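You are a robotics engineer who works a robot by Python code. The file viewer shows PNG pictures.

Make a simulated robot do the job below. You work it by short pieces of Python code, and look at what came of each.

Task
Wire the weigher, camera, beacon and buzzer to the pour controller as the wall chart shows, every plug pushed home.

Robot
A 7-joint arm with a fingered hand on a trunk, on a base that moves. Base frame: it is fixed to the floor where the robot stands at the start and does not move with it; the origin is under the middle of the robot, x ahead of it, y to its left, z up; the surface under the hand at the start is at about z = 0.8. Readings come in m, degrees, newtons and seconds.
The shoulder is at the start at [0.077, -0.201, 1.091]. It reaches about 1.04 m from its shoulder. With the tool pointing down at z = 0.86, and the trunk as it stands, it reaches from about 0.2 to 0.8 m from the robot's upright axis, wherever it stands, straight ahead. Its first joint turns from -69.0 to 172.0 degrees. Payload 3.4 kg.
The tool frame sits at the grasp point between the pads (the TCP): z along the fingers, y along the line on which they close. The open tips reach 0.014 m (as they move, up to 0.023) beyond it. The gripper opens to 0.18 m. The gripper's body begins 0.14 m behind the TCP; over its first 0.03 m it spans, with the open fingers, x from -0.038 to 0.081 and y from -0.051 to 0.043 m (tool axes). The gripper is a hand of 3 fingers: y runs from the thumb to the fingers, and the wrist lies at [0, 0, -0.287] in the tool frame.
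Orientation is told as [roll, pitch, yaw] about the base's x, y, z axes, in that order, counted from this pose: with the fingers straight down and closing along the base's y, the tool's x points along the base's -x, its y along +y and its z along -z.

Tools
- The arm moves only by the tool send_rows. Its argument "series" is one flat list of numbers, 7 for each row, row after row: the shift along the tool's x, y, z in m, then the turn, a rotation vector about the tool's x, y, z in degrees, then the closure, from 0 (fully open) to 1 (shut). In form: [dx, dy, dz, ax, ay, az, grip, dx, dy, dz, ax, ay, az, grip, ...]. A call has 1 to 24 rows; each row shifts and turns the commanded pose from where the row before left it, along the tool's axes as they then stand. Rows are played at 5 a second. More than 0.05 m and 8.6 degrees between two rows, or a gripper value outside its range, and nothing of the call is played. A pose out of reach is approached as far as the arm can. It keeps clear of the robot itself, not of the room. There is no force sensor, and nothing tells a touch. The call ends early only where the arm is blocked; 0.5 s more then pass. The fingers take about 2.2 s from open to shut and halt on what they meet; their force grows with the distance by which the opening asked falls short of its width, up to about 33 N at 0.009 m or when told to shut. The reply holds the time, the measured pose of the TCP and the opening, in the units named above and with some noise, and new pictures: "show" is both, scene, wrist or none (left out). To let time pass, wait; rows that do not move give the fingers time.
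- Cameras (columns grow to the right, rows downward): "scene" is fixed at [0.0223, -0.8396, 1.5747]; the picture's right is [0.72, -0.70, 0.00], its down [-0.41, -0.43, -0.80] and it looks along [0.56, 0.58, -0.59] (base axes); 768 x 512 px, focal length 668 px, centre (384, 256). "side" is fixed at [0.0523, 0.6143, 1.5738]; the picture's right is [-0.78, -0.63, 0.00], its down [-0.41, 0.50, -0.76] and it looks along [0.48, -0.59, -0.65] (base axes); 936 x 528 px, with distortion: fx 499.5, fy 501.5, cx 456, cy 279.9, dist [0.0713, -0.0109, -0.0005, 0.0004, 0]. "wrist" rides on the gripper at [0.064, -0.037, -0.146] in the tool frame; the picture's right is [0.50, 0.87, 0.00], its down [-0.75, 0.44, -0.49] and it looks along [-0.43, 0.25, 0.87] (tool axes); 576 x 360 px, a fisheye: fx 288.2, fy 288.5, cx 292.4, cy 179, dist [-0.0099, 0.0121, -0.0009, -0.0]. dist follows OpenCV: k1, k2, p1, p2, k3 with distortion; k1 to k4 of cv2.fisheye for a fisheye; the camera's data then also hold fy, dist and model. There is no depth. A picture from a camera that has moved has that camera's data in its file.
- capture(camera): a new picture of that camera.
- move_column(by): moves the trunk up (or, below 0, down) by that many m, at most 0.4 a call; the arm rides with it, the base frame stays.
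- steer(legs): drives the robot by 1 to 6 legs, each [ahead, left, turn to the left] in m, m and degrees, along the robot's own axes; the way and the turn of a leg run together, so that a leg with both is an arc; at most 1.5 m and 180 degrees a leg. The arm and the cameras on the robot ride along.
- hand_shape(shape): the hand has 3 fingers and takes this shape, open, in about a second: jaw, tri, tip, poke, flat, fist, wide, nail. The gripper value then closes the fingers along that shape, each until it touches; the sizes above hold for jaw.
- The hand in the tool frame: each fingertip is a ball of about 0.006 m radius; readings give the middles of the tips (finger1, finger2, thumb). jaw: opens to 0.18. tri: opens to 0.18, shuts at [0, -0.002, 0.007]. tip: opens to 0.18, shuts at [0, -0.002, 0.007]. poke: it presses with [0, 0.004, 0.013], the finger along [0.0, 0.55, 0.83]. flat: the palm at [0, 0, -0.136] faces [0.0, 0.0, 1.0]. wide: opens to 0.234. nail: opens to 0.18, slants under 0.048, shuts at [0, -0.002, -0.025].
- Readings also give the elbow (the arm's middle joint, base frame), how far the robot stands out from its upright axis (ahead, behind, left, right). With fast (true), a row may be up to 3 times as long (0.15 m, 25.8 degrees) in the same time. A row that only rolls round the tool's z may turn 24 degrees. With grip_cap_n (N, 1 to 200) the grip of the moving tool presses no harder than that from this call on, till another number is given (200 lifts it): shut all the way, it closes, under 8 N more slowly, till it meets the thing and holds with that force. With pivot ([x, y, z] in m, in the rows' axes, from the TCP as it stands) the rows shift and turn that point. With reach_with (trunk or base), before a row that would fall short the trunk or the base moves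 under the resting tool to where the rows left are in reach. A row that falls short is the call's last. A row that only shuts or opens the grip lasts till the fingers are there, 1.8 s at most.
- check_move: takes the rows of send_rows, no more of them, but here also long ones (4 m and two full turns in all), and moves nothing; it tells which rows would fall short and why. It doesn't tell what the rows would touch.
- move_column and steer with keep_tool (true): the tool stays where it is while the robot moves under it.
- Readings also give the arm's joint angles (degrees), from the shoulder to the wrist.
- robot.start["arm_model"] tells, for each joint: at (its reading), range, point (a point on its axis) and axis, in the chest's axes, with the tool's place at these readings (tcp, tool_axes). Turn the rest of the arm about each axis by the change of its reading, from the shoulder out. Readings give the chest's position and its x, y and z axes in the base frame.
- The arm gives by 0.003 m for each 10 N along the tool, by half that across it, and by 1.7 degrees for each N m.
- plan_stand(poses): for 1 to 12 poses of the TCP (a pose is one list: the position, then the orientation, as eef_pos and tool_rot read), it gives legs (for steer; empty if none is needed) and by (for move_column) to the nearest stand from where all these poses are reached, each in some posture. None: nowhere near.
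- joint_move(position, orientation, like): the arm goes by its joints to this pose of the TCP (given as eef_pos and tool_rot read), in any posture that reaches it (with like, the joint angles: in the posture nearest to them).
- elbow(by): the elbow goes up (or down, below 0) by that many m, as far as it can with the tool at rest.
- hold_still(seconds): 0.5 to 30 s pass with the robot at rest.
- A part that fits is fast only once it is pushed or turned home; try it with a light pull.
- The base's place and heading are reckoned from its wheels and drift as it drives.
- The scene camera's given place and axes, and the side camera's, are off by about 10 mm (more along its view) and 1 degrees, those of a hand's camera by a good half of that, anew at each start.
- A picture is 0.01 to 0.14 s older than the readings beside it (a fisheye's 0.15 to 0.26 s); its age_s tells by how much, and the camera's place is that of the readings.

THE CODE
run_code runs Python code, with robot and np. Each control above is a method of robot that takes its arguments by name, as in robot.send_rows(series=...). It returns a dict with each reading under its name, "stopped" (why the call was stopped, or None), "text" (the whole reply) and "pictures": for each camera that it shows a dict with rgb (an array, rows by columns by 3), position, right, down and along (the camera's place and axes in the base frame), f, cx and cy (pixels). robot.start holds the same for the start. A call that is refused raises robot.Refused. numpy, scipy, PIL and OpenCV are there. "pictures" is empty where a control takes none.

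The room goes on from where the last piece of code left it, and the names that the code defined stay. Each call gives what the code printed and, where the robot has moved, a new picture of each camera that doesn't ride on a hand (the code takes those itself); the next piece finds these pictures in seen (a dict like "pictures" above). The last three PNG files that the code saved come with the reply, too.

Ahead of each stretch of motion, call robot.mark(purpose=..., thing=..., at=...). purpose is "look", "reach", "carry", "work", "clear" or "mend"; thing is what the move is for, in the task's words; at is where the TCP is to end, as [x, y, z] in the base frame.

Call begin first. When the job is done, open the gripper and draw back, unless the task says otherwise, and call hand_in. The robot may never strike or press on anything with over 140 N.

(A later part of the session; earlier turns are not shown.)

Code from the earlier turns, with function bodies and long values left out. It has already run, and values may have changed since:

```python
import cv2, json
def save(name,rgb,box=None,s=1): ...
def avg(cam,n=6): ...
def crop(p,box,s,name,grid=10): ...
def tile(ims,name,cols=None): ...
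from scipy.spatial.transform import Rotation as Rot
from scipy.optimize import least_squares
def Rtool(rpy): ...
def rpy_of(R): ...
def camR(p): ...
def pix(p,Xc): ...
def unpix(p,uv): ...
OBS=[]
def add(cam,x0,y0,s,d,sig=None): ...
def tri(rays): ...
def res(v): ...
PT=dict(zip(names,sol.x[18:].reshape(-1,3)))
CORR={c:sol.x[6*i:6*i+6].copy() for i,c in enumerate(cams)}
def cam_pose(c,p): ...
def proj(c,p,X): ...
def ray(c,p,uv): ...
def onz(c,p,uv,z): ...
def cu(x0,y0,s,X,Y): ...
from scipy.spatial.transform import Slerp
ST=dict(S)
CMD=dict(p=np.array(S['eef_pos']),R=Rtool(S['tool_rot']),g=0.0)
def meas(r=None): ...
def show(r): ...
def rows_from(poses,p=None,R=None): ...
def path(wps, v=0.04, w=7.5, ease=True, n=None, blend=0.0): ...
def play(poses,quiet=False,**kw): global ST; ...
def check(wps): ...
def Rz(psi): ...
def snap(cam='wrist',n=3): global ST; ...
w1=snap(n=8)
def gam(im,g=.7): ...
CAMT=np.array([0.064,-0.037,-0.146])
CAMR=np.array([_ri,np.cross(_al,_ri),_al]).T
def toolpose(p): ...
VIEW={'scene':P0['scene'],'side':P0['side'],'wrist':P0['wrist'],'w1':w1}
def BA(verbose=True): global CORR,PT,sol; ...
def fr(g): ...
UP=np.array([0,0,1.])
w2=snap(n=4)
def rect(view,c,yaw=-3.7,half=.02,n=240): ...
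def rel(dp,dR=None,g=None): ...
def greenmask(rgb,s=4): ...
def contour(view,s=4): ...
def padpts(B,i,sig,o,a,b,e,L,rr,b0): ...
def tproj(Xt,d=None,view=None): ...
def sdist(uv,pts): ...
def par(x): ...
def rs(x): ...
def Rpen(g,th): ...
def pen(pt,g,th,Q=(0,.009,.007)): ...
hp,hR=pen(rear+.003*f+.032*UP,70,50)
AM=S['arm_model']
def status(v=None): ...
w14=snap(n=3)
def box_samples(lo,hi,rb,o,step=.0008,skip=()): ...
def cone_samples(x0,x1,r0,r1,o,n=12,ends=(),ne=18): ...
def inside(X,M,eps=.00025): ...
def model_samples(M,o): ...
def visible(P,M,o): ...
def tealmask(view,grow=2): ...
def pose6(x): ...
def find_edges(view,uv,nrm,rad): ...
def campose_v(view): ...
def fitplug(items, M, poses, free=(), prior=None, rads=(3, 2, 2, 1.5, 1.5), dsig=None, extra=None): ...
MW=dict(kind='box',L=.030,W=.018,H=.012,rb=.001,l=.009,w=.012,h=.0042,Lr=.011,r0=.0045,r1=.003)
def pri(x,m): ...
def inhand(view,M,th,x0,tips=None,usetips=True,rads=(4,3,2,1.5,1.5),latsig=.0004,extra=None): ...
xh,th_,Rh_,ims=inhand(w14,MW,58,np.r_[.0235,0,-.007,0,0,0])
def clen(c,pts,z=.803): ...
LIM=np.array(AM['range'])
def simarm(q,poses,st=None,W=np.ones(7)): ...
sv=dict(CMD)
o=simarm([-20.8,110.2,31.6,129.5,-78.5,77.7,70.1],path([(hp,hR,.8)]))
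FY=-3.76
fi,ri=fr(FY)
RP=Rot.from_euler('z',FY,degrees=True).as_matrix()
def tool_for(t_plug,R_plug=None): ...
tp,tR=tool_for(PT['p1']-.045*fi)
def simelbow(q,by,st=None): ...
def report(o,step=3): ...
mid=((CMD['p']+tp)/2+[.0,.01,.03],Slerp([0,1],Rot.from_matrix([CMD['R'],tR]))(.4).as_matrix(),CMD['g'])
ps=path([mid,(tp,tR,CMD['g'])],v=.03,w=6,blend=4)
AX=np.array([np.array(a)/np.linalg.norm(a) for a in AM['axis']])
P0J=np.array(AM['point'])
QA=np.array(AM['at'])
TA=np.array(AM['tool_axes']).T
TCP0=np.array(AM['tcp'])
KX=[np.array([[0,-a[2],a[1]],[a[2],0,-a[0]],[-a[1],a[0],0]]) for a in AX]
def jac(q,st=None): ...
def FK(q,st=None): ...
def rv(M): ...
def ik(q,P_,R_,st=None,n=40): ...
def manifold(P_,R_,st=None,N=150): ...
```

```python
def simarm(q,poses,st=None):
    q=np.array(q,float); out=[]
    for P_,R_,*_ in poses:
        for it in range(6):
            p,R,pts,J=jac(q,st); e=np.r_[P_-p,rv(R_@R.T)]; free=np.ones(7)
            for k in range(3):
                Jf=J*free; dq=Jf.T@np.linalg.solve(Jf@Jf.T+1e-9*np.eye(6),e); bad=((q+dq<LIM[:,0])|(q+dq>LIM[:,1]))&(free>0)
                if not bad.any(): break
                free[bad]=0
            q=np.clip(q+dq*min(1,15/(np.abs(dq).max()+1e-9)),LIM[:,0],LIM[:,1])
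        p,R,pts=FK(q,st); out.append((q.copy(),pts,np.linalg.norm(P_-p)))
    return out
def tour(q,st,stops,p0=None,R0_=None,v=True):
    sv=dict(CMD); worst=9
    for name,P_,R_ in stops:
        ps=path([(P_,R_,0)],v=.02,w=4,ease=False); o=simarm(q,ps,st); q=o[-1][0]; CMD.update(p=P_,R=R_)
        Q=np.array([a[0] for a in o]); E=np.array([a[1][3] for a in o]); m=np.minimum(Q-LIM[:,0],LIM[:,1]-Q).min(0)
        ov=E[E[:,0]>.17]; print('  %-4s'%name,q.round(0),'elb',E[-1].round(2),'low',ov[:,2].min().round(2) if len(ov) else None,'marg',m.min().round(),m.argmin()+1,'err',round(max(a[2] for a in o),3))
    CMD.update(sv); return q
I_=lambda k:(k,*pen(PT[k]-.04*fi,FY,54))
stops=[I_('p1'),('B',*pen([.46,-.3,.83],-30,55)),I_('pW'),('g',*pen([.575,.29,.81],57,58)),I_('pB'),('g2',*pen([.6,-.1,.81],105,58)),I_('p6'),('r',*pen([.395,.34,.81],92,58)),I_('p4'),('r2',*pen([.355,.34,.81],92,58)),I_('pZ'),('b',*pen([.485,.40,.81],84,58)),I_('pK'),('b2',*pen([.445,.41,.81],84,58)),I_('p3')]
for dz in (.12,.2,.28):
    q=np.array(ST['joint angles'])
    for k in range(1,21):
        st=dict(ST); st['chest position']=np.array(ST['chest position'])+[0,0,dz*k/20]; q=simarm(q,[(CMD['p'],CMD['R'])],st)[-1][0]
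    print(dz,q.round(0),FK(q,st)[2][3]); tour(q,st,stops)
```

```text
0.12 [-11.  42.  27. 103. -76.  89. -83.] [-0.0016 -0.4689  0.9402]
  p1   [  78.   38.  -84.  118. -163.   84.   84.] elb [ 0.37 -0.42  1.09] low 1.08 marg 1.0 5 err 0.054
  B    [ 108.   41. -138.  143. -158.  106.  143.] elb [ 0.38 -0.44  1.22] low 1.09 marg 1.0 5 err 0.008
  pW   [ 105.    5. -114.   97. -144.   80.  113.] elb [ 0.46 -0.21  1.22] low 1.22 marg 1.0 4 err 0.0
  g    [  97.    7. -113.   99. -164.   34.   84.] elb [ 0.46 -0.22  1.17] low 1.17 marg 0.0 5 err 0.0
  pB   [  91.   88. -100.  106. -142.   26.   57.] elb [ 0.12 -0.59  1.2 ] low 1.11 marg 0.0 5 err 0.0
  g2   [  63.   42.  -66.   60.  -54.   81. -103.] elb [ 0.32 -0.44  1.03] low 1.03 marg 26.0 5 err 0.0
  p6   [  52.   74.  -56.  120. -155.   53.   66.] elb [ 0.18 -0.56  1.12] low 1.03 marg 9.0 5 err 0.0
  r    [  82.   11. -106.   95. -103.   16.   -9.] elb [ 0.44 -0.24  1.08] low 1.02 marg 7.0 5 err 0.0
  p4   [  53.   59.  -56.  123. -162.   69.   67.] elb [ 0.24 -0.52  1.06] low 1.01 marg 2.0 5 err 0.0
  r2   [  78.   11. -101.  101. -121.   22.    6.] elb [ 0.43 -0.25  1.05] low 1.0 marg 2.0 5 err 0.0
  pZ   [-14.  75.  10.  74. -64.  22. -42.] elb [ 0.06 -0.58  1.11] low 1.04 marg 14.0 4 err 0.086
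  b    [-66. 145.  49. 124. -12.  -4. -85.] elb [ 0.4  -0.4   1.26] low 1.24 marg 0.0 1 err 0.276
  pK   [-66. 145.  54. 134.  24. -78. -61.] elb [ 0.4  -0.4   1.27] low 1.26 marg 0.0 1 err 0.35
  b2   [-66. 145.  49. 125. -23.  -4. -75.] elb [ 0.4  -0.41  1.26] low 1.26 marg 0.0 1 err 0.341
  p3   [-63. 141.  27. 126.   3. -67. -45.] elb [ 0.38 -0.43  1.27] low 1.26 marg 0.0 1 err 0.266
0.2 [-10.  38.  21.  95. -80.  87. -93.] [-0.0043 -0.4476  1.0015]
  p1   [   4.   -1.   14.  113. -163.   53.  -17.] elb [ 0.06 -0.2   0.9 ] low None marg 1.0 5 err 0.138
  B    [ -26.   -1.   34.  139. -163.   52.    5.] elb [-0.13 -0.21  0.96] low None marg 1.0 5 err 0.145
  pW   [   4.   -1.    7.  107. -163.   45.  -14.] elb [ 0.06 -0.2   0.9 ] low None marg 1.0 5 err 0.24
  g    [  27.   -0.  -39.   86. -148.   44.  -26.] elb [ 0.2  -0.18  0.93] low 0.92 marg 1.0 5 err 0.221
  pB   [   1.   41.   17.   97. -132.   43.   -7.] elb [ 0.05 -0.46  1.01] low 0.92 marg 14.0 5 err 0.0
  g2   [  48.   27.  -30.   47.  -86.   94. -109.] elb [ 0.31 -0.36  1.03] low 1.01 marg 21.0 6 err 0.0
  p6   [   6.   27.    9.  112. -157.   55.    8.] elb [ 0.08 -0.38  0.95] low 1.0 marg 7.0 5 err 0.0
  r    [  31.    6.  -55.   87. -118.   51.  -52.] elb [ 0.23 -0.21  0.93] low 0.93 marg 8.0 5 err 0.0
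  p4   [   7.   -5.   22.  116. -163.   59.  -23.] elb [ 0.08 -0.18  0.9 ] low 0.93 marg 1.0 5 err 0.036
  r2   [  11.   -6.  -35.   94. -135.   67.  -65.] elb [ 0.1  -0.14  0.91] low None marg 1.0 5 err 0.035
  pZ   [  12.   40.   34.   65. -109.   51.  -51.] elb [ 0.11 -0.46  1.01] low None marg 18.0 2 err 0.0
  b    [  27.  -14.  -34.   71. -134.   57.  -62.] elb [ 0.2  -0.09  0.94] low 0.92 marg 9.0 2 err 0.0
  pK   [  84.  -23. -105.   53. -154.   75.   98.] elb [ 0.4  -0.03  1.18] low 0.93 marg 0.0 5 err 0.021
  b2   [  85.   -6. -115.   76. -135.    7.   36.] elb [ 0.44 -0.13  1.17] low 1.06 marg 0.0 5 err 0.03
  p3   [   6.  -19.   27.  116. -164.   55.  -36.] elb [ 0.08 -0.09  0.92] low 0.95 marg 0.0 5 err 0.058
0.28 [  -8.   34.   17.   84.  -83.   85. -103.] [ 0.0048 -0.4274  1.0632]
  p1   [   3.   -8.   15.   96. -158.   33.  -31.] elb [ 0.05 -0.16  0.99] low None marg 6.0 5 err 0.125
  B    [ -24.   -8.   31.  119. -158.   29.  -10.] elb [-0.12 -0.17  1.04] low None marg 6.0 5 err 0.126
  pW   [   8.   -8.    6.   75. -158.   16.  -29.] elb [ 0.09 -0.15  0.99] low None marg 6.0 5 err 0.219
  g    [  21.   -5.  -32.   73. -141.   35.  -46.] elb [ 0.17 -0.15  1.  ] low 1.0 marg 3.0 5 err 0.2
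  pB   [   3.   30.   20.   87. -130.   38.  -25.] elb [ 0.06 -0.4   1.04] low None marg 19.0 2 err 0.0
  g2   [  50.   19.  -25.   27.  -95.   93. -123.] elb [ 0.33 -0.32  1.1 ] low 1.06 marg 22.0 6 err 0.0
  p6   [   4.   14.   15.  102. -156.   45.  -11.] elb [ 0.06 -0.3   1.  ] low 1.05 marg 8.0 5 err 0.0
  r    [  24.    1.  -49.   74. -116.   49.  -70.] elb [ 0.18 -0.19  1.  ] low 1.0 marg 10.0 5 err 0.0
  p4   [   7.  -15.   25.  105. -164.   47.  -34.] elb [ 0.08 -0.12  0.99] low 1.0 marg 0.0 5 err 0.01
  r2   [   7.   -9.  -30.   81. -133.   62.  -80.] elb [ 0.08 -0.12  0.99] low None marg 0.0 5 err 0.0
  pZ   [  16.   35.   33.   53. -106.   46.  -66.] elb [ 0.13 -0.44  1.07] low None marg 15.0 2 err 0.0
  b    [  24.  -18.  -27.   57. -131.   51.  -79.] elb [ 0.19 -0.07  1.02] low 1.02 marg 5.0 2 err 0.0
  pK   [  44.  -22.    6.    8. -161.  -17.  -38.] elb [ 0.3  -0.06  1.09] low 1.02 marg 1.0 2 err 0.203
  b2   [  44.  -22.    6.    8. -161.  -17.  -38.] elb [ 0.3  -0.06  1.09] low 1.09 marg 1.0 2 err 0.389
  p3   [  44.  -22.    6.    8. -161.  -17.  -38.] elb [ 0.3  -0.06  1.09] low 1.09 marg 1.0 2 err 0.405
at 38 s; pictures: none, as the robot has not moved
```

```python
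print(robot.check_move(series=[float(x) for row in rows_from(ps) for x in row]))
for by in (.03,.05,.06,.07,.08):
  for fm,off in ((.5,[0,0,.03]),(.3,[.03,-.02,.03]),(.7,[.03,-.04,.03])):
    mid=((CMD['p']+tp)/2+off,Slerp([0,1],Rot.from_matrix([CMD['R'],tR]))(fm).as_matrix(),CMD['g'])
    ps=path([mid,(tp,tR,CMD['g'])],v=.015,w=3,blend=8)
    q=simelbow(ST['joint angles'],by); o=simarm(q,ps); Q=np.array([a[0] for a in o]); E=np.array([a[1][3] for a in o]); m=np.minimum(Q-LIM[:,0],LIM[:,1]-Q).min(0)
    print(by,fm,Q[-1].round(0),E[-1].round(2),E[E[:,0]>.15,2].min().round(2),m.round(0),round(max(a[2] for a in o),3),np.abs(np.diff(Q,axis=0)).max().round())
```

```text
{'stopped': None, 'text': 'every row is in reach\nfingertips at the last pose, as now bent (base frame): [[0.641, -0.093, 0.853], [0.643, -0.066, 0.851], [0.651, -0.078, 0.865]]', 'every row is in reach': '', 'fingertips at the last pose, as now bent (base frame)': [[0.641, -0.093, 0.853], [0.643, -0.066, 0.851], [0.651, -0.078, 0.865]], 'pictures': {}}
0.03 0.5 [  63.   30.  -49.  127. -164.  108.   53.] [ 0.36 -0.37  0.89] 0.84 [ 52.  53.  98.   5.   0.   7. 103.] 0.0 10.0
0.03 0.3 [  64.   31.  -50.  126. -163.  107.   55.] [ 0.36 -0.38  0.9 ] 0.84 [ 53.  53.  97.  10.   0.   8. 102.] 0.0 8.0
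0.03 0.7 [  63.   30.  -49.  127. -163.  108.   54.] [ 0.36 -0.38  0.9 ] 0.85 [ 51.  53.  98.   4.   0.   7. 102.] 0.0 10.0
0.05 0.5 [  64.   31.  -50.  126. -163.  107.   55.] [ 0.36 -0.38  0.9 ] 0.85 [ 48.  54.  97.   5.   1.   8. 101.] 0.0 17.0
0.05 0.3 [  63.   30.  -49.  127. -164.  108.   54.] [ 0.36 -0.38  0.89] 0.86 [ 49.  53.  98.  10.   0.   7. 100.] 0.0 9.0
0.05 0.7 [  63.   30.  -49.  127. -164.  108.   54.] [ 0.36 -0.38  0.89] 0.85 [ 47.  53.  98.   4.   0.   7. 101.] 0.0 20.0
0.06 0.5 [ -65.  146.   75.  122. -136.   86.   95.] [ 0.41 -0.39  1.16] 1.16 [ 1.  1. 72.  4. 24. 29. 71.] 0.006 25.0
0.06 0.3 [  63.   30.  -49.  127. -164.  108.   54.] [ 0.36 -0.38  0.89] 0.87 [46. 53. 98. 10.  0.  7. 99.] 0.0 22.0
0.06 0.7 [ -64.  147.   73.  122. -136.   85.   96.] [ 0.41 -0.39  1.17] 1.17 [ 2.  0. 74.  4. 24. 30. 70.] 0.007 23.0
0.07 0.5 [ -65.  146.   75.  122. -136.   86.   95.] [ 0.41 -0.39  1.16] 1.16 [ 1.  1. 72.  4. 24. 29. 71.] 0.006 20.0
0.07 0.3 [-66. 146.  57. 135.  31. -88. -66.] [ 0.41 -0.39  1.15] 1.15 [ 0.  1. 90.  3. 87. 27. 98.] 0.0 19.0
0.07 0.7 [ -64.  147.   73.  122. -136.   85.   96.] [ 0.41 -0.39  1.17] 1.17 [ 2.  0. 74.  4. 25. 30. 71.] 0.007 18.0
0.08 0.5 [ -60.  146.   69.  123. -134.   82.   97.] [ 0.4  -0.39  1.19] 1.15 [ 6.  1. 78.  4. 24. 33. 72.] 0.02 18.0
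0.08 0.3 [ -62.  145.   72.  123. -135.   84.   96.] [ 0.4  -0.4   1.17] 1.17 [ 4.  2. 75. 10. 25. 31. 74.] 0.019 25.0
0.08 0.7 [ -64.  147.   73.  122. -136.   85.   96.] [ 0.41 -0.39  1.17] 1.15 [ 2.  0. 74.  4. 25. 30. 69.] 0.007 17.0
at 38 s; pictures: scene, side
```

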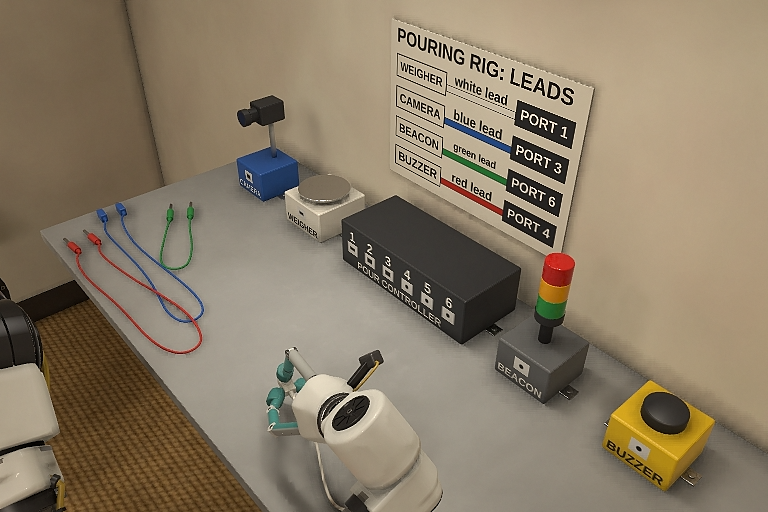

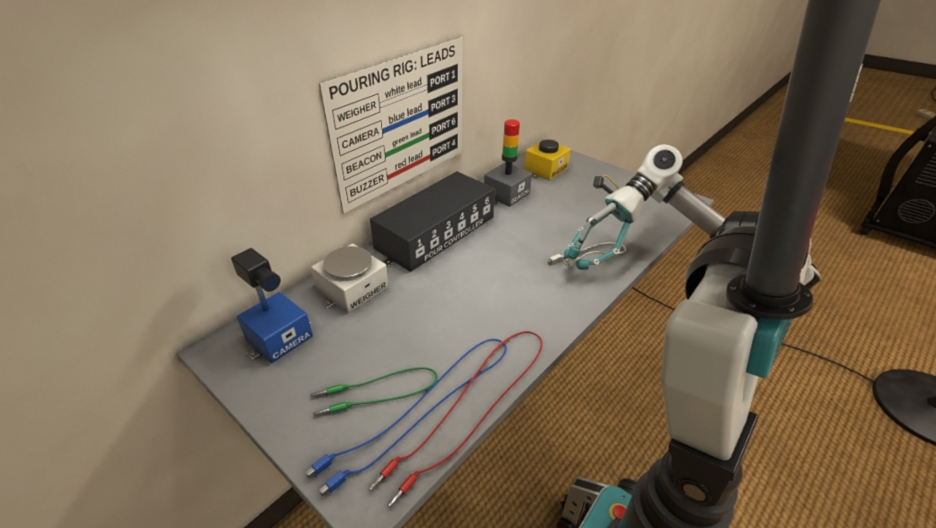

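```python
mid=((CMD['p']+tp)/2+[.02,-.02,.035],Slerp([0,1],Rot.from_matrix([CMD['R'],tR]))(.4).as_matrix(),CMD['g'])
ps=path([mid,(tp,tR,CMD['g'])],v=.025,w=5,blend=4); o=simarm(ST['joint angles'],ps); print(len(ps))
for k in range(7,13):
    q=simelbow(o[k][0],.14); o2=simarm(q,ps[k+1:]); Q=np.array([a[0] for a in o2]); E=np.array([a[1][3] for a in o2]); m=np.minimum(Q-LIM[:,0],LIM[:,1]-Q).min(0)
    print(k,o[k][0].round(),o[k][1][3].round(2),'->',q.round(),FK(q)[2][3].round(2),'end',Q[-1].round(),E[-1].round(2),m.min().round())
```

```text
19
7 [  7.  57.  15. 127. -98.  64. -17.] [ 0.09 -0.53  0.88] -> [ -9.  80.  16. 127. -89.  39. -15.] [ 0.09 -0.58  1.02] end [ -62.  147.   71.  123. -135.   84.   97.] [ 0.4  -0.39  1.18] 0.0
8 [  13.   58.    9.  130. -106.   64.   -7.] [ 0.12 -0.53  0.89] -> [  15.   81.   -5.  129. -101.   41.    1.] [ 0.11 -0.58  1.03] end [  65.   31.  -51.  126. -162.  107.   56.] [ 0.36 -0.38  0.9 ] 1.0
9 [  20.   57.    2.  132. -114.   66.    4.] [ 0.14 -0.53  0.89] -> [  40.   80.  -28.  131. -111.   45.   17.] [ 0.14 -0.58  1.03] end [  63.   30.  -49.  127. -164.  108.   54.] [ 0.36 -0.38  0.89] 0.0
10 [  27.   55.   -4.  133. -122.   71.   12.] [ 0.17 -0.51  0.88] -> [  54.   75.  -40.  133. -121.   52.   29.] [ 0.17 -0.57  1.02] end [  66.   32.  -52.  126. -161.  107.   57.] [ 0.37 -0.38  0.91] 3.0
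11 [  33.   50.  -10.  135. -130.   77.   19.] [ 0.2  -0.5   0.87] -> [  61.   70.  -46.  134. -128.   61.   38.] [ 0.21 -0.56  1.01] end [  69.   33.  -56.  126. -159.  106.   60.] [ 0.37 -0.39  0.93] 5.0
12 [  37.   46.  -14.  136. -138.   84.   24.] [ 0.22 -0.47  0.86] -> [  65.   64.  -50.  135. -134.   69.   45.] [ 0.24 -0.54  0.99] end [  71.   33.  -58.  126. -158.  105.   62.] [ 0.38 -0.39  0.94] 6.0
at 38 s; pictures: none, as the robot has not moved
```

```python
for k in (10,11,12):
  for by in (.2,.26,.3):
    q=simelbow(o[k][0],by); o2=simarm(q,ps[k+1:]); Q=np.array([a[0] for a in o2]); E=np.array([a[1][3] for a in o2]); m=np.minimum(Q-LIM[:,0],LIM[:,1]-Q).min(0)
    print(k,by,q.round(),FK(q)[2][3].round(2),'end',Q[-1].round(),E[-1].round(2),m.min().round())
print(ps[11][0],rpy_of(ps[11][1]))
```

```text
10 0.2 [  93.   79.  -82.  133. -122.   45.   36.] [ 0.18 -0.57  1.08] end [  92.   36.  -81.  123. -146.   98.   80.] [ 0.4  -0.41  1.04] 9.0
10 0.26 [ 133.   75. -125.  134. -124.   38.   46.] [ 0.19 -0.57  1.14] end [ 118.   31. -109.  122. -135.   84.   98.] [ 0.41 -0.38  1.18] 9.0
10 0.3 [ 147.   70. -141.  134. -128.   34.   54.] [ 0.2  -0.56  1.18] end [ 123.   28. -115.  121. -133.   80.  103.] [ 0.41 -0.36  1.21] 8.0
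11 0.2 [  89.   73.  -76.  135. -129.   54.   46.] [ 0.21 -0.56  1.07] end [  89.   36.  -77.  124. -148.   99.   77.] [ 0.4  -0.41  1.03] 9.0
11 0.26 [ 119.   71. -109.  135. -130.   48.   55.] [ 0.22 -0.56  1.13] end [ 111.   34. -101.  122. -138.   89.   93.] [ 0.41 -0.39  1.14] 9.0
11 0.3 [ 134.   68. -125.  135. -133.   44.   62.] [ 0.23 -0.55  1.17] end [ 120.   30. -111.  121. -134.   83.  100.] [ 0.41 -0.37  1.19] 9.0
12 0.2 [  87.   67.  -74.  135. -134.   63.   53.] [ 0.25 -0.55  1.05] end [  87.   36.  -76.  124. -149.  100.   76.] [ 0.4  -0.41  1.02] 9.0
12 0.26 [ 110.   66.  -99.  135. -135.   58.   62.] [ 0.26 -0.54  1.11] end [ 105.   35.  -95.  122. -140.   92.   89.] [ 0.41 -0.4   1.11] 9.0
12 0.3 [ 124.   63. -114.  135. -136.   54.   69.] [ 0.26 -0.53  1.15] end [ 115.   32. -106.  122. -136.   86.   96.] [ 0.41 -0.38  1.16] 9.0
[ 0.5829 -0.1523  0.877 ] [-52.9664   2.8211 114.7342]
at 38 s; pictures: none, as the robot has not moved
```

```python
robot.mark(purpose='carry',thing='white lead plug to port 1',at=list(tp))
ps1=path([mid,(tp,tR,CMD['g'])],v=.025,w=5,blend=4)
r=play(ps1[:11]); status()
if not r['stopped'] and r['joint angles'][0]>15:
    ST=robot.elbow(by=.22); show(ST); status()
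w15=snap(n=2); save('a.png',w15['rgb'],None,2)
```

```text
t 40.8 pos [0.5696, -0.1656, 0.8806] rot [-53.2, 2.5, 119.3] w 0.0241 stop None
  tips [[0.0137, 0.0051, 0.0048], [-0.0126, 0.0041, 0.0059], [-0.0007, -0.0107, 0.0044]] q [26.1, 52.7, -2.6, 134.6, -123.0, 73.5, 11.5]
  err mm [-2.5952 -1.2899  1.1946] deg [-0.15  0.03 -0.06]
  FK [ 0.5678 -0.162   0.8828] [-53.22   2.81 119.25] elbow [0.1701, -0.506, 0.8705]
t 43.8 pos [0.5704, -0.1648, 0.8808] rot [-53.2, 2.5, 119.3] w 0.0241 stop None
  tips [[0.0137, 0.0051, 0.0048], [-0.0126, 0.0041, 0.0059], [-0.0007, -0.0107, 0.0044]] q [99.3, 78.9, -88.6, 134.4, -122.7, 45.1, 38.5]
  err mm [-1.7952 -0.4899  1.3946] deg [-0.15  0.03 -0.06]
  FK [ 0.5693 -0.1625  0.8839] [-53.34   2.64 119.3 ] elbow [0.1847, -0.5725, 1.0925]
at 44 s; pictures: scene, side, a.png
```

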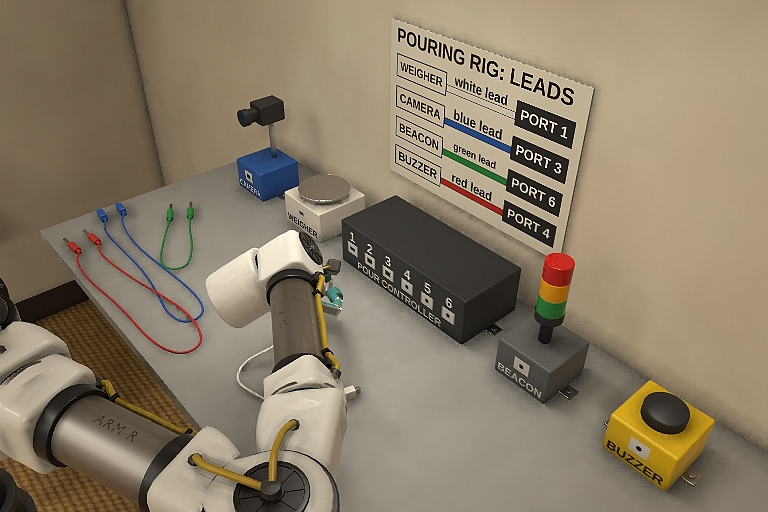

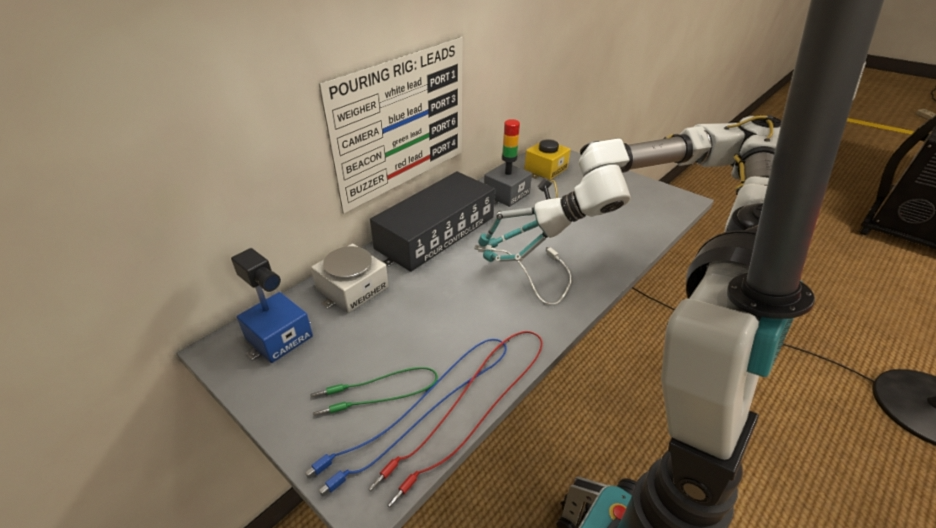

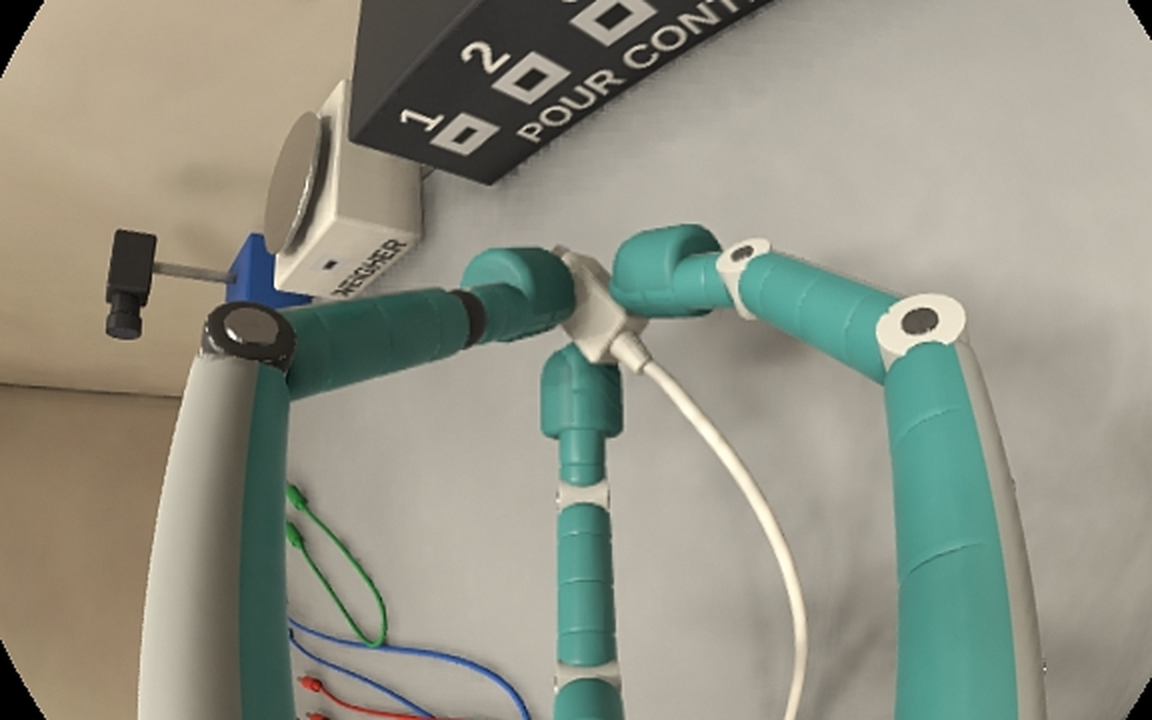

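```python
r=play(path([(tp,tR,CMD['g'])],v=.022,w=5))
w16=snap(n=4); status(w16); save('a.png',w16['rgb'],None,2)
xh,th_,Rh_,ims=inhand(w16,MW,58,xh,rads=(2,1.5,1.5)); tile(ims+[crop(w16,(220,70,340,190),5,None)],'b.png')
```

```text
t 46.3 pos [0.6419, -0.0781, 0.859] rot [-51.5, 6.0, 86.7] w 0.0241 stop None
  tips [[0.0137, 0.0051, 0.0048], [-0.0126, 0.0041, 0.0059], [-0.0007, -0.0107, 0.0044]] q [98.7, 35.8, -87.7, 123.4, -143.1, 95.6, 84.2]
  err mm [0.7926 1.0928 2.7588] deg [-0.09  0.26  0.16]
  FK [ 0.6391 -0.0744  0.8631] [-51.84   6.23  86.72] elbow [0.4046, -0.3974, 1.0815]
  cam-tool [ 0.6426 -0.0789  0.8588] [-51.66   5.99  86.64]
in hand [25.7338 -0.8328 -4.7755] [-1.5 -9.8  5. ] sd [0.72 0.49 0.74] [0.8 1.3 1.7]
 balls in plug frame [[-24.0, -13.3, 3.2], [-23.2, 13.0, 1.0], [-14.2, 2.3, 14.0]]
at 46 s; pictures: scene, side, a.png, b.png
```

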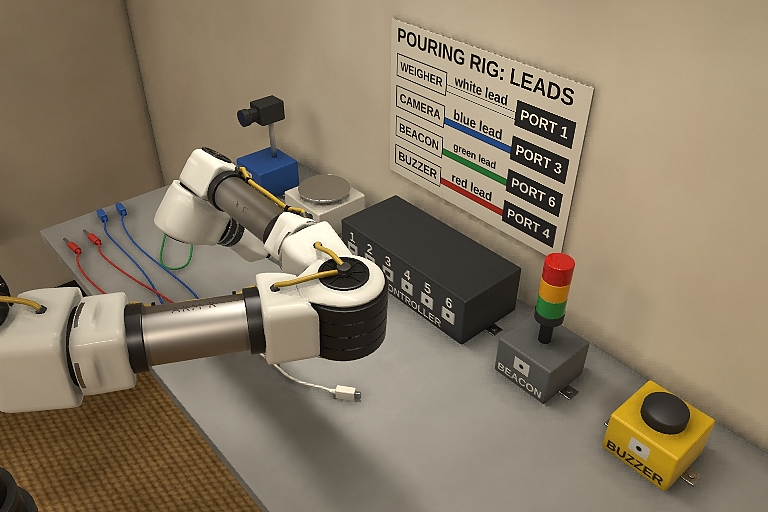

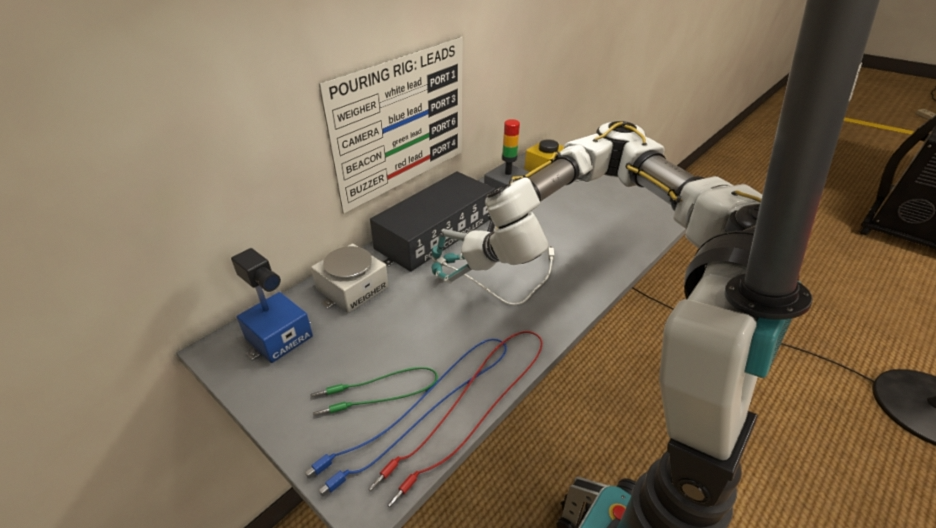

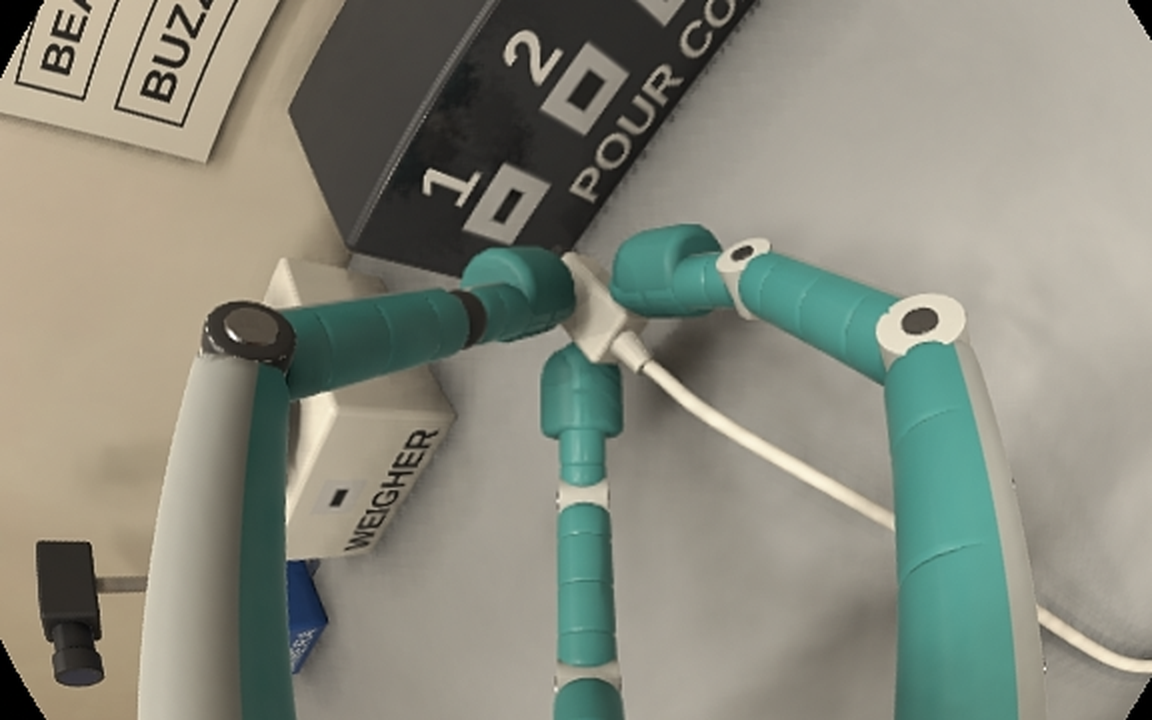

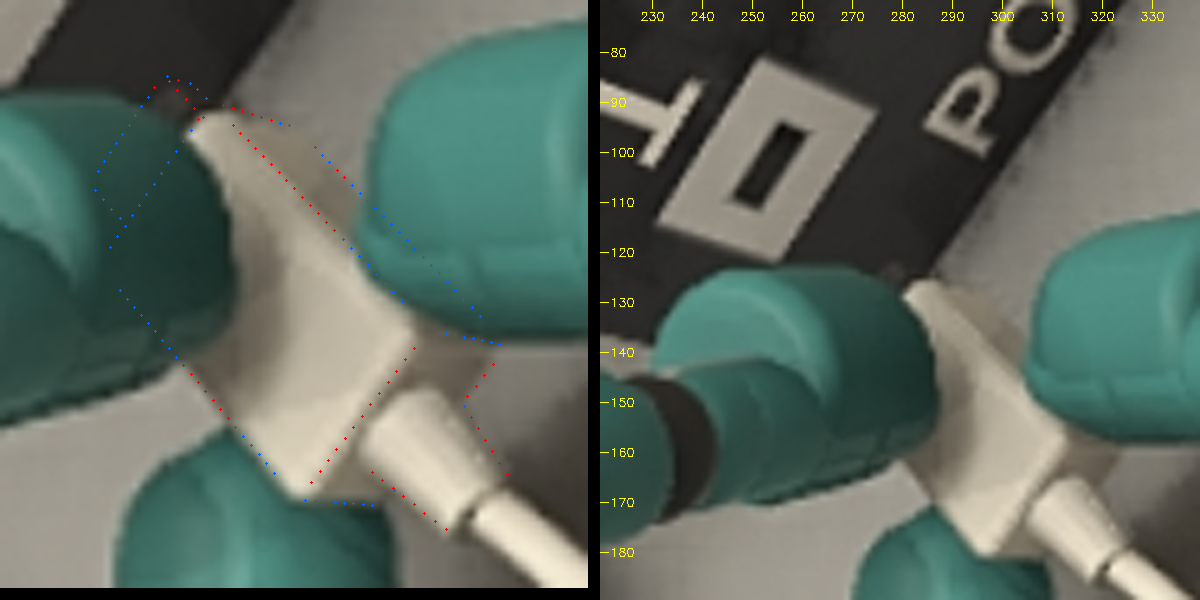

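```python
HOLE={'p1':(.0136,.0062),'pW':(.0136,.0062),'p2':(.0134,.0094),'p3':(.0134,.0094),'pK':(.0134,.0094),'p4':.0078,'p5':.0078,'p6':.0078,'pB':.0078,'pZ':.0078}
def plate_samples(k,pw=.028,ph=.024,hs=0.):
    P=[];T=[]
    def rect_(w,h,n):
        for t in np.linspace(-.8,.8,n):
            for s in(-1,1):
                P.append(t*w/2*ri+s*h/2*UP);T.append(ri);P.append(s*w/2*ri+t*h/2*UP);T.append(UP)
    rect_(pw,ph,16); H=HOLE[k]
    if isinstance(H,tuple): rect_(H[0]+hs,H[1]+hs,7)
    else:
        for a in np.linspace(0,2*np.pi,28,endpoint=False): P.append((H+hs)/2*(np.cos(a)*ri+np.sin(a)*UP)); T.append(-np.sin(a)*ri+np.cos(a)*UP)
    return np.array(P),np.array(T)
def platefit(view,k,c=None,rads=(5,3,2,1.5),excl=None,img=True):
    o,Rc=campose_v(view); c=np.array(PT[k] if c is None else c); x=np.zeros(4); d0=(c-o)/np.linalg.norm(c-o); m=tealmask(view)|view.get('excl',False)
    if excl is not None: m=m|excl
    for rad in rads:
        P,T=plate_samples(k,hs=x[3]); uv=pix(view,(c+x[:3]+P-o)@Rc); tg=pix(view,(c+x[:3]+P+1e-4*T-o)@Rc)-uv; tg/=np.linalg.norm(tg,axis=1,keepdims=True); n=np.stack([tg[:,1],-tg[:,0]],1)
        off,w=find_edges(view,uv,n,rad); H_,W_=m.shape; iu=np.clip(uv.round().astype(int),0,[W_-1,H_-1]); w=w*~m[iu[:,1],iu[:,0]]*(uv.min(1)>2)*(uv[:,0]<W_-3)*(uv[:,1]<H_-3); q=uv+n*off[:,None]
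        def rs(x):
            e=((pix(view,(c+x[:3]+plate_samples(k,hs=x[3])[0]-o)@Rc)-q)*n).sum(1)/(.4 if rad<2.5 else 1.5)
            return np.r_[w*np.sign(e)*np.sqrt(np.log1p(e*e*2)/2),x[:3]@d0/(.01 if rad<2.5 else .0005),x[3]/.0003,x[:3]/.05]
        x=least_squares(rs,x,x_scale=.001).x
    u=pix(view,(c+x[:3]-o)@Rc)[0]; uv=pix(view,(c+x[:3]+plate_samples(k,hs=x[3])[0]-o)@Rc); im=None
    if img:
        h=int(np.abs(uv-u).max())+8; x0,y0=max(int(u[0])-h,0),max(int(u[1])-h,0); s=max(1,180//h); im=crop(view,(x0,y0,x0+2*h,y0+2*h),s,None,0)
        for a,ww in zip(uv,w): cv2.circle(im,tuple(((a-[x0,y0]+.5)*s).astype(int)),1,(255,0,0) if ww>.2 else (0,100,255),-1)
    return u,c+x[:3],x[:3]@d0,x[3],w.sum(),im
def addplates(name,view,keys,ims=None,sig=.15):
    global OBS
    VIEW[name]=view
    for k in keys:
        u,c,dd,hs,ws,im=platefit(view,k); print(name,k,u.round(2),'d',((c-PT[k])*1e3).round(1),'along',round(dd*1e3,1),'hole',round(hs*1e3,2),'n',round(ws))
        OBS=[o for o in OBS if not(o[0]==name and o[1]==k)]+[(name,k,u,sig)]
        if ims is not None: ims.append(im)
ims=[]
addplates('w16',w16,['p1','p2','pW'],ims); addplates('w15',w15,['p1','p2','p3','pW'],ims); addplates('w2',w2,['p1','p2'],ims); addplates('w1',w1,['p2','p3','p4','p5','p6'],ims)
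tile(ims,'a.png',5)
tile([crop(v,(260,110,340,195),6,None) for v in (w14,w15,w16)],'b.png')
```

```text
w16 p1 [253.21 102.64] d [ 1.5 -0.2 -0.1] along 1.2 hole -0.23 n 89
w16 p2 [292.64  44.77] d [ 2.5 -0.1 -0.8] along 2.5 hole -0.19 n 92
w16 pW [168.88 248.57] d [ 4.4  2.8 -2. ] along 5.3 hole -0.22 n 28
w15 p1 [231.81  67.16] d [-0.7 -2.5  0.5] along -2.1 hole -0.26 n 92
w15 p2 [265.09  39.19] d [ 0.9 -0.9 -0.5] along 0.5 hole -0.16 n 92
w15 p3 [306.4    7.64] d [ 2.9  0.1 -2.1] along 3.5 hole -0.2 n 67
w15 pW [164.24 132.26] d [ 2.3  1.1 -1.2] along 2.4 hole -0.13 n 28
w2 p1 [ 24.6  280.28] d [-6.8 -5.8  1.1] along -8.8 hole -0.17 n 92
w2 p2 [  9.55 252.02] d [-5.6 -3.9  0.7] along -6.6 hole -0.18 n 84
w1 p2 [ 46.5  238.98] d [-4.8 -5.3  5.4] along -8.9 hole -0.15 n 92
w1 p3 [ 34.85 205.75] d [-3.1 -3.2  4.2] along -5.9 hole -0.19 n 92
w1 p4 [ 23.78 166.03] d [ 0.6 -0.1  1.8] along -0.5 hole -0.31 n 92
w1 p5 [ 14.69 120.11] d [1.5 0.6 1. ] along 0.8 hole -0.31 n 92
w1 p6 [ 9.07 68.58] d [ 3.1  1.  -0.2] along 2.7 hole -0.3 n 74
at 46 s; pictures: a.png, b.png
```

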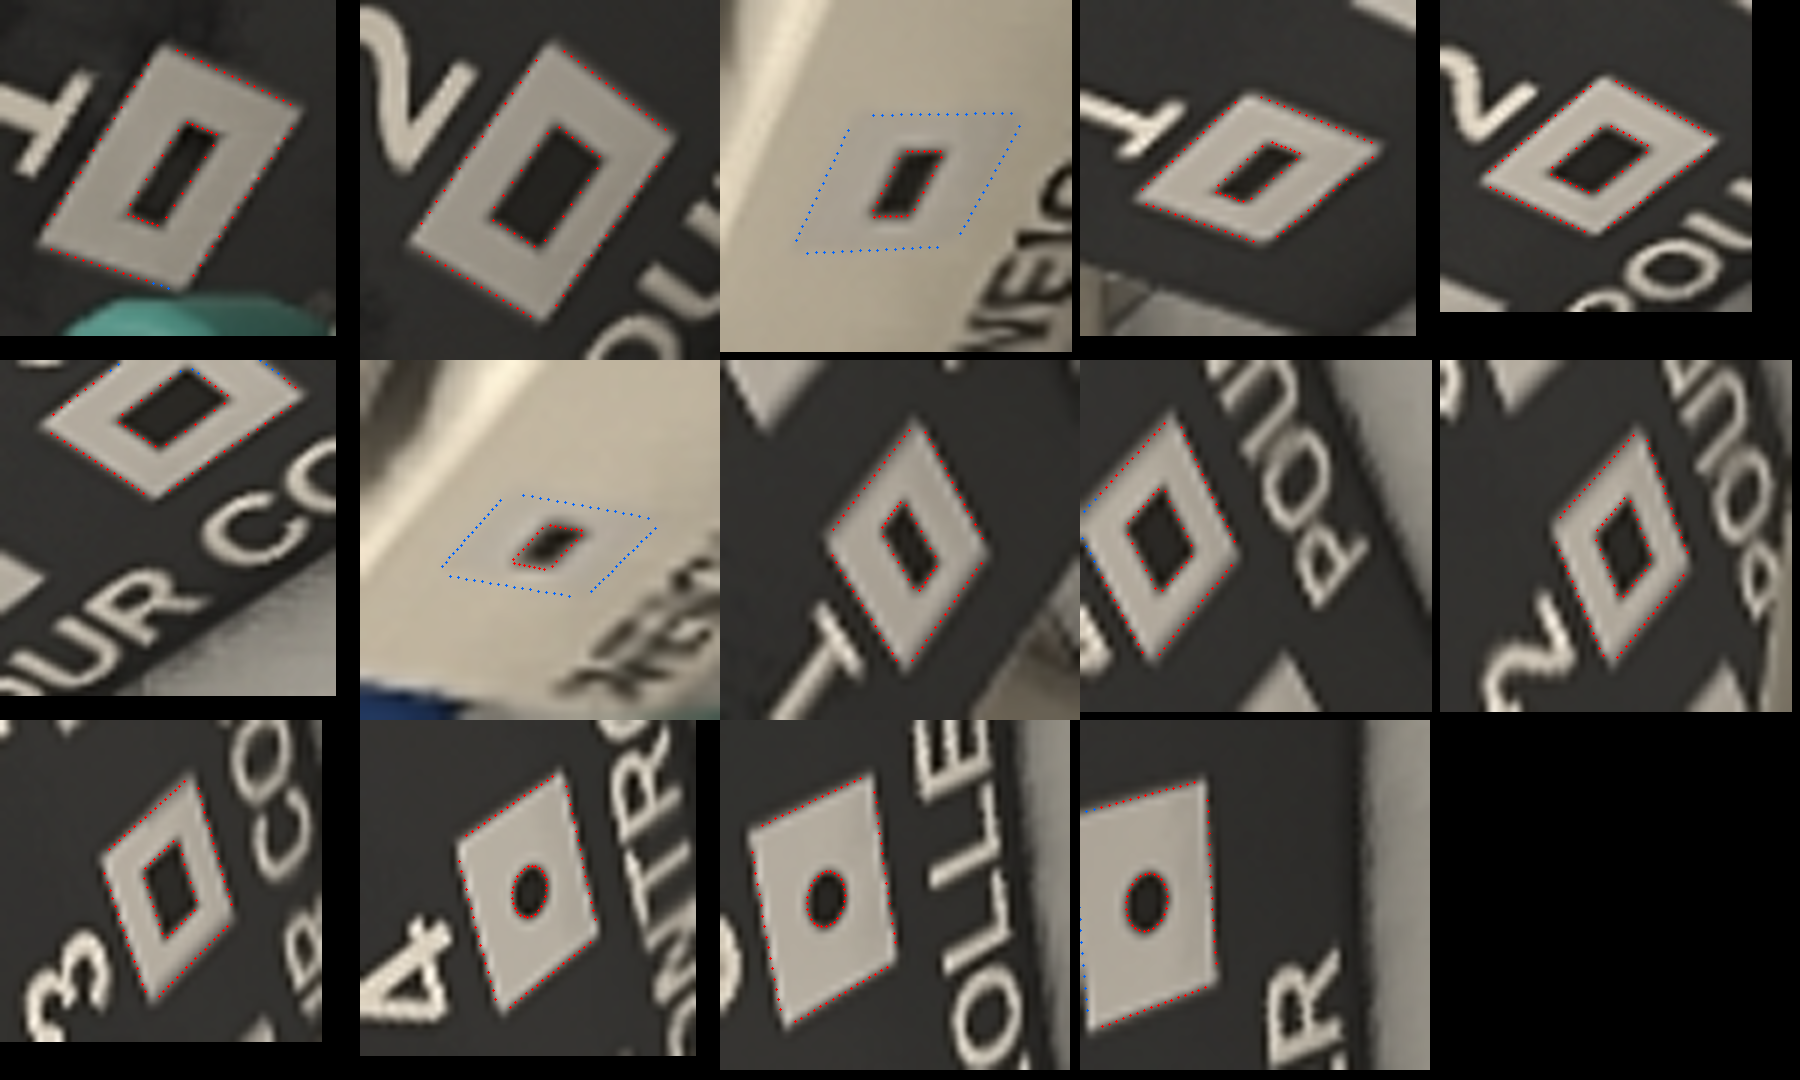

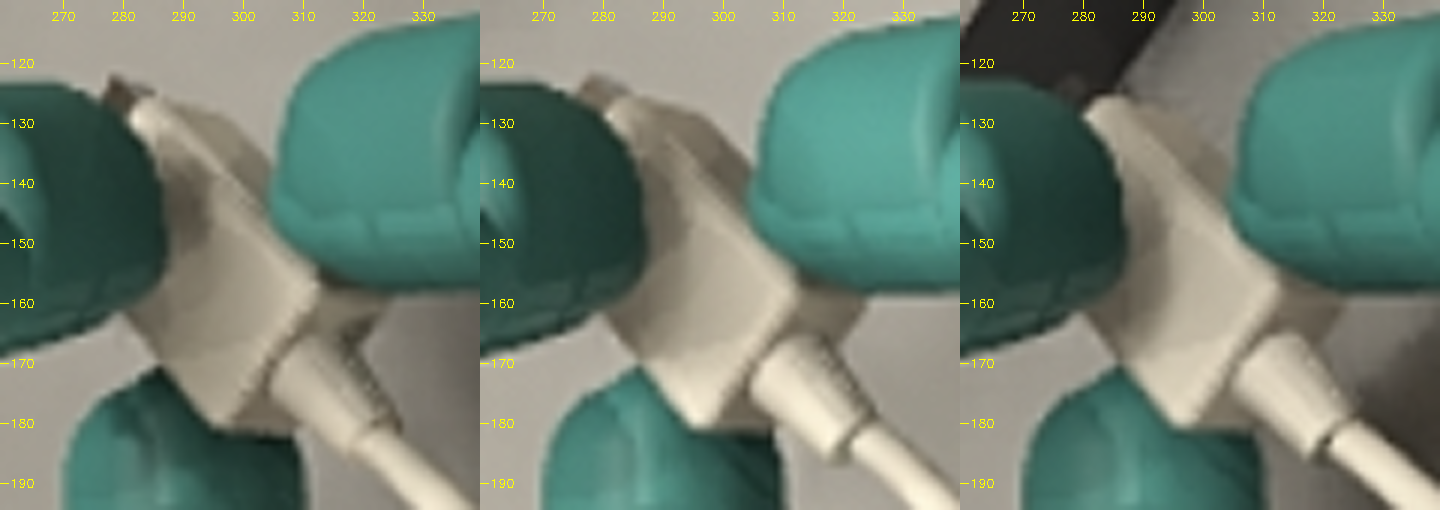

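```python
BA()
def handview(view,th):
    Rh=Rpen(0,th); d=CORR['wrist']; v=dict(view); v['pose']=(Rh@(CAMT+CAMR@d[:3]),Rh@CAMR@Rot.from_rotvec(d[3:]).as_matrix()); return v
def inhand(views,M,th,x0,tips=None,usetips=True,rads=(4,3,2,1.5,1.5),latsig=.0004,extra=None):
    if isinstance(views,dict): views=[views]
    Rh=Rpen(0,th); tp=np.array(ST['fingertips'] if tips is None else tips)@Rh.T
    def pri(x,m):
        t,R=pose6(x); q=(tp-t)@R; r=[(q[0,1]+q[1,1])/2/latsig if usetips else 0]
        if M['kind']!='box': r.append(x[5]/.1)
        if extra: r+=list(extra(x,q))
        return np.array(r)
    P,_,sd,ims=fitplug([(handview(v,th),0) for v in views],M,[x0],prior=pri,rads=rads)
    t,R=pose6(P[0]); print('in hand',(P[0][:3]*1e3).round(2),P[0][3:].round(1),'sd',(sd[:3]*1e3).round(2),sd[3:6].round(1)); print(' balls in plug frame',((tp-t)@R*1e3).round(1).tolist())
    return P[0],Rh.T@t,Rh.T@R,ims
x0=np.r_[.0255,-.0004,-.0061,-.3,-6.2,5.9]
inhand([w15],MW,58,x0,rads=(2,1.5,1.5))
xh,th_,Rh_,ims=inhand([w14,w15,w16],MW,58,x0,rads=(2,1.5,1.5)); tile(ims,'a.png')
```

```text
cost 42.035583541026476 dof 186
[[ 0.0107 -0.0012 -0.0045  0.004   0.0155  0.004 ]
 [ 0.0093 -0.0084 -0.0024 -0.0049  0.0055  0.0067]
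 [-0.001   0.0001  0.0078 -0.0052 -0.0029  0.0083]] [0.0004 0.0004 0.0011 0.0016 0.0016 0.0022]
{'wrist': array([ 0.2,  0.4,  0.1, -1.4, -0.6, -0.1]), 'w1': array([-0.4, -0.2, -0.6,  1.5,  2.6,  1.8]), 'w2': array([ 0.5, -0.1,  0.2, -0.3, -2.2, -0.3]), 'w5': array([ 0.3,  0.2,  0. , -0.3, -0.6, -0.2]), 'w6': array([-0.3, -0.2, -0. , -0.7,  0.2,  0.1]), 'w16': array([-0.3, -0.1, -0.1, -0.5,  0.4, -0. ]), 'w15': array([-0.1,  0.2,  0.3,  0.2, -0.3, -0.5])}
A1 [ 0.4356 -0.2788  0.8186] [0.5053 0.7219 1.2648]
A2 [ 0.4242 -0.2747  0.8191] [0.5055 0.7346 1.2474]
A3 [ 0.4138 -0.3015  0.8192] [0.5314 0.7089 1.2789]
A4 [ 0.4251 -0.3058  0.8183] [0.5258 0.6959 1.3005]
A5 [ 0.3982 -0.2938  0.8113] [0.6379 1.3681 2.8048]
A6 [ 0.4083 -0.2656  0.811 ] [0.5679 1.8589 2.9201]
A7 [ 0.4152 -0.3003  0.8128] [0.5449 1.2617 2.7376]
A8 [ 0.4256 -0.2627  0.8069] [0.5731 1.914  2.9965]
A9 [ 0.4144 -0.2587  0.8073] [0.5542 2.0004 3.0231]
cFBL [ 0.7163 -0.052   0.8036] [1.2085 1.1256 1.3246]
p1 [ 0.7122 -0.0851  0.847 ] [0.6029 0.612  1.0319]
p2 [ 0.7089 -0.135   0.8469] [0.5635 0.6048 1.0339]
p3 [ 0.7054 -0.1848  0.8471] [0.5845 0.5976 1.0386]
p4 [ 0.7023 -0.2348  0.847 ] [0.6148 0.5967 1.0418]
p5 [ 0.699  -0.2847  0.847 ] [0.6604 0.5955 1.0444]
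p6 [ 0.6957 -0.3345  0.8471] [0.7254 0.5998 1.0491]
pB [ 0.6859 -0.4896  0.8471] [1.0833 0.8972 1.1488]
pK [0.7346 0.2794 0.847 ] [1.4101 1.1497 1.1408]
pW [0.722  0.0792 0.8476] [0.8883 0.8532 1.0873]
pZ [ 0.6732 -0.6891  0.8469] [1.3711 1.0838 1.1851]
in hand [25.11 -0.66 -5.13] [-1.  -7.8  4.8] sd [0.67 0.29 0.6 ] [0.4 0.7 1.2]
 balls in plug frame [[-23.5, -13.3, 2.6], [-22.5, 13.0, 0.5], [-14.0, 2.2, 13.8]]
in hand [25.72 -0.43 -5.64] [-1.  -7.8  5.6] sd [0.51 0.23 0.47] [0.3 0.5 0.7]
 balls in plug frame [[-24.1, -13.4, 3.4], [-23.0, 12.8, 0.9], [-14.5, 2.3, 14.3]]
at 46 s; pictures: a.png
```

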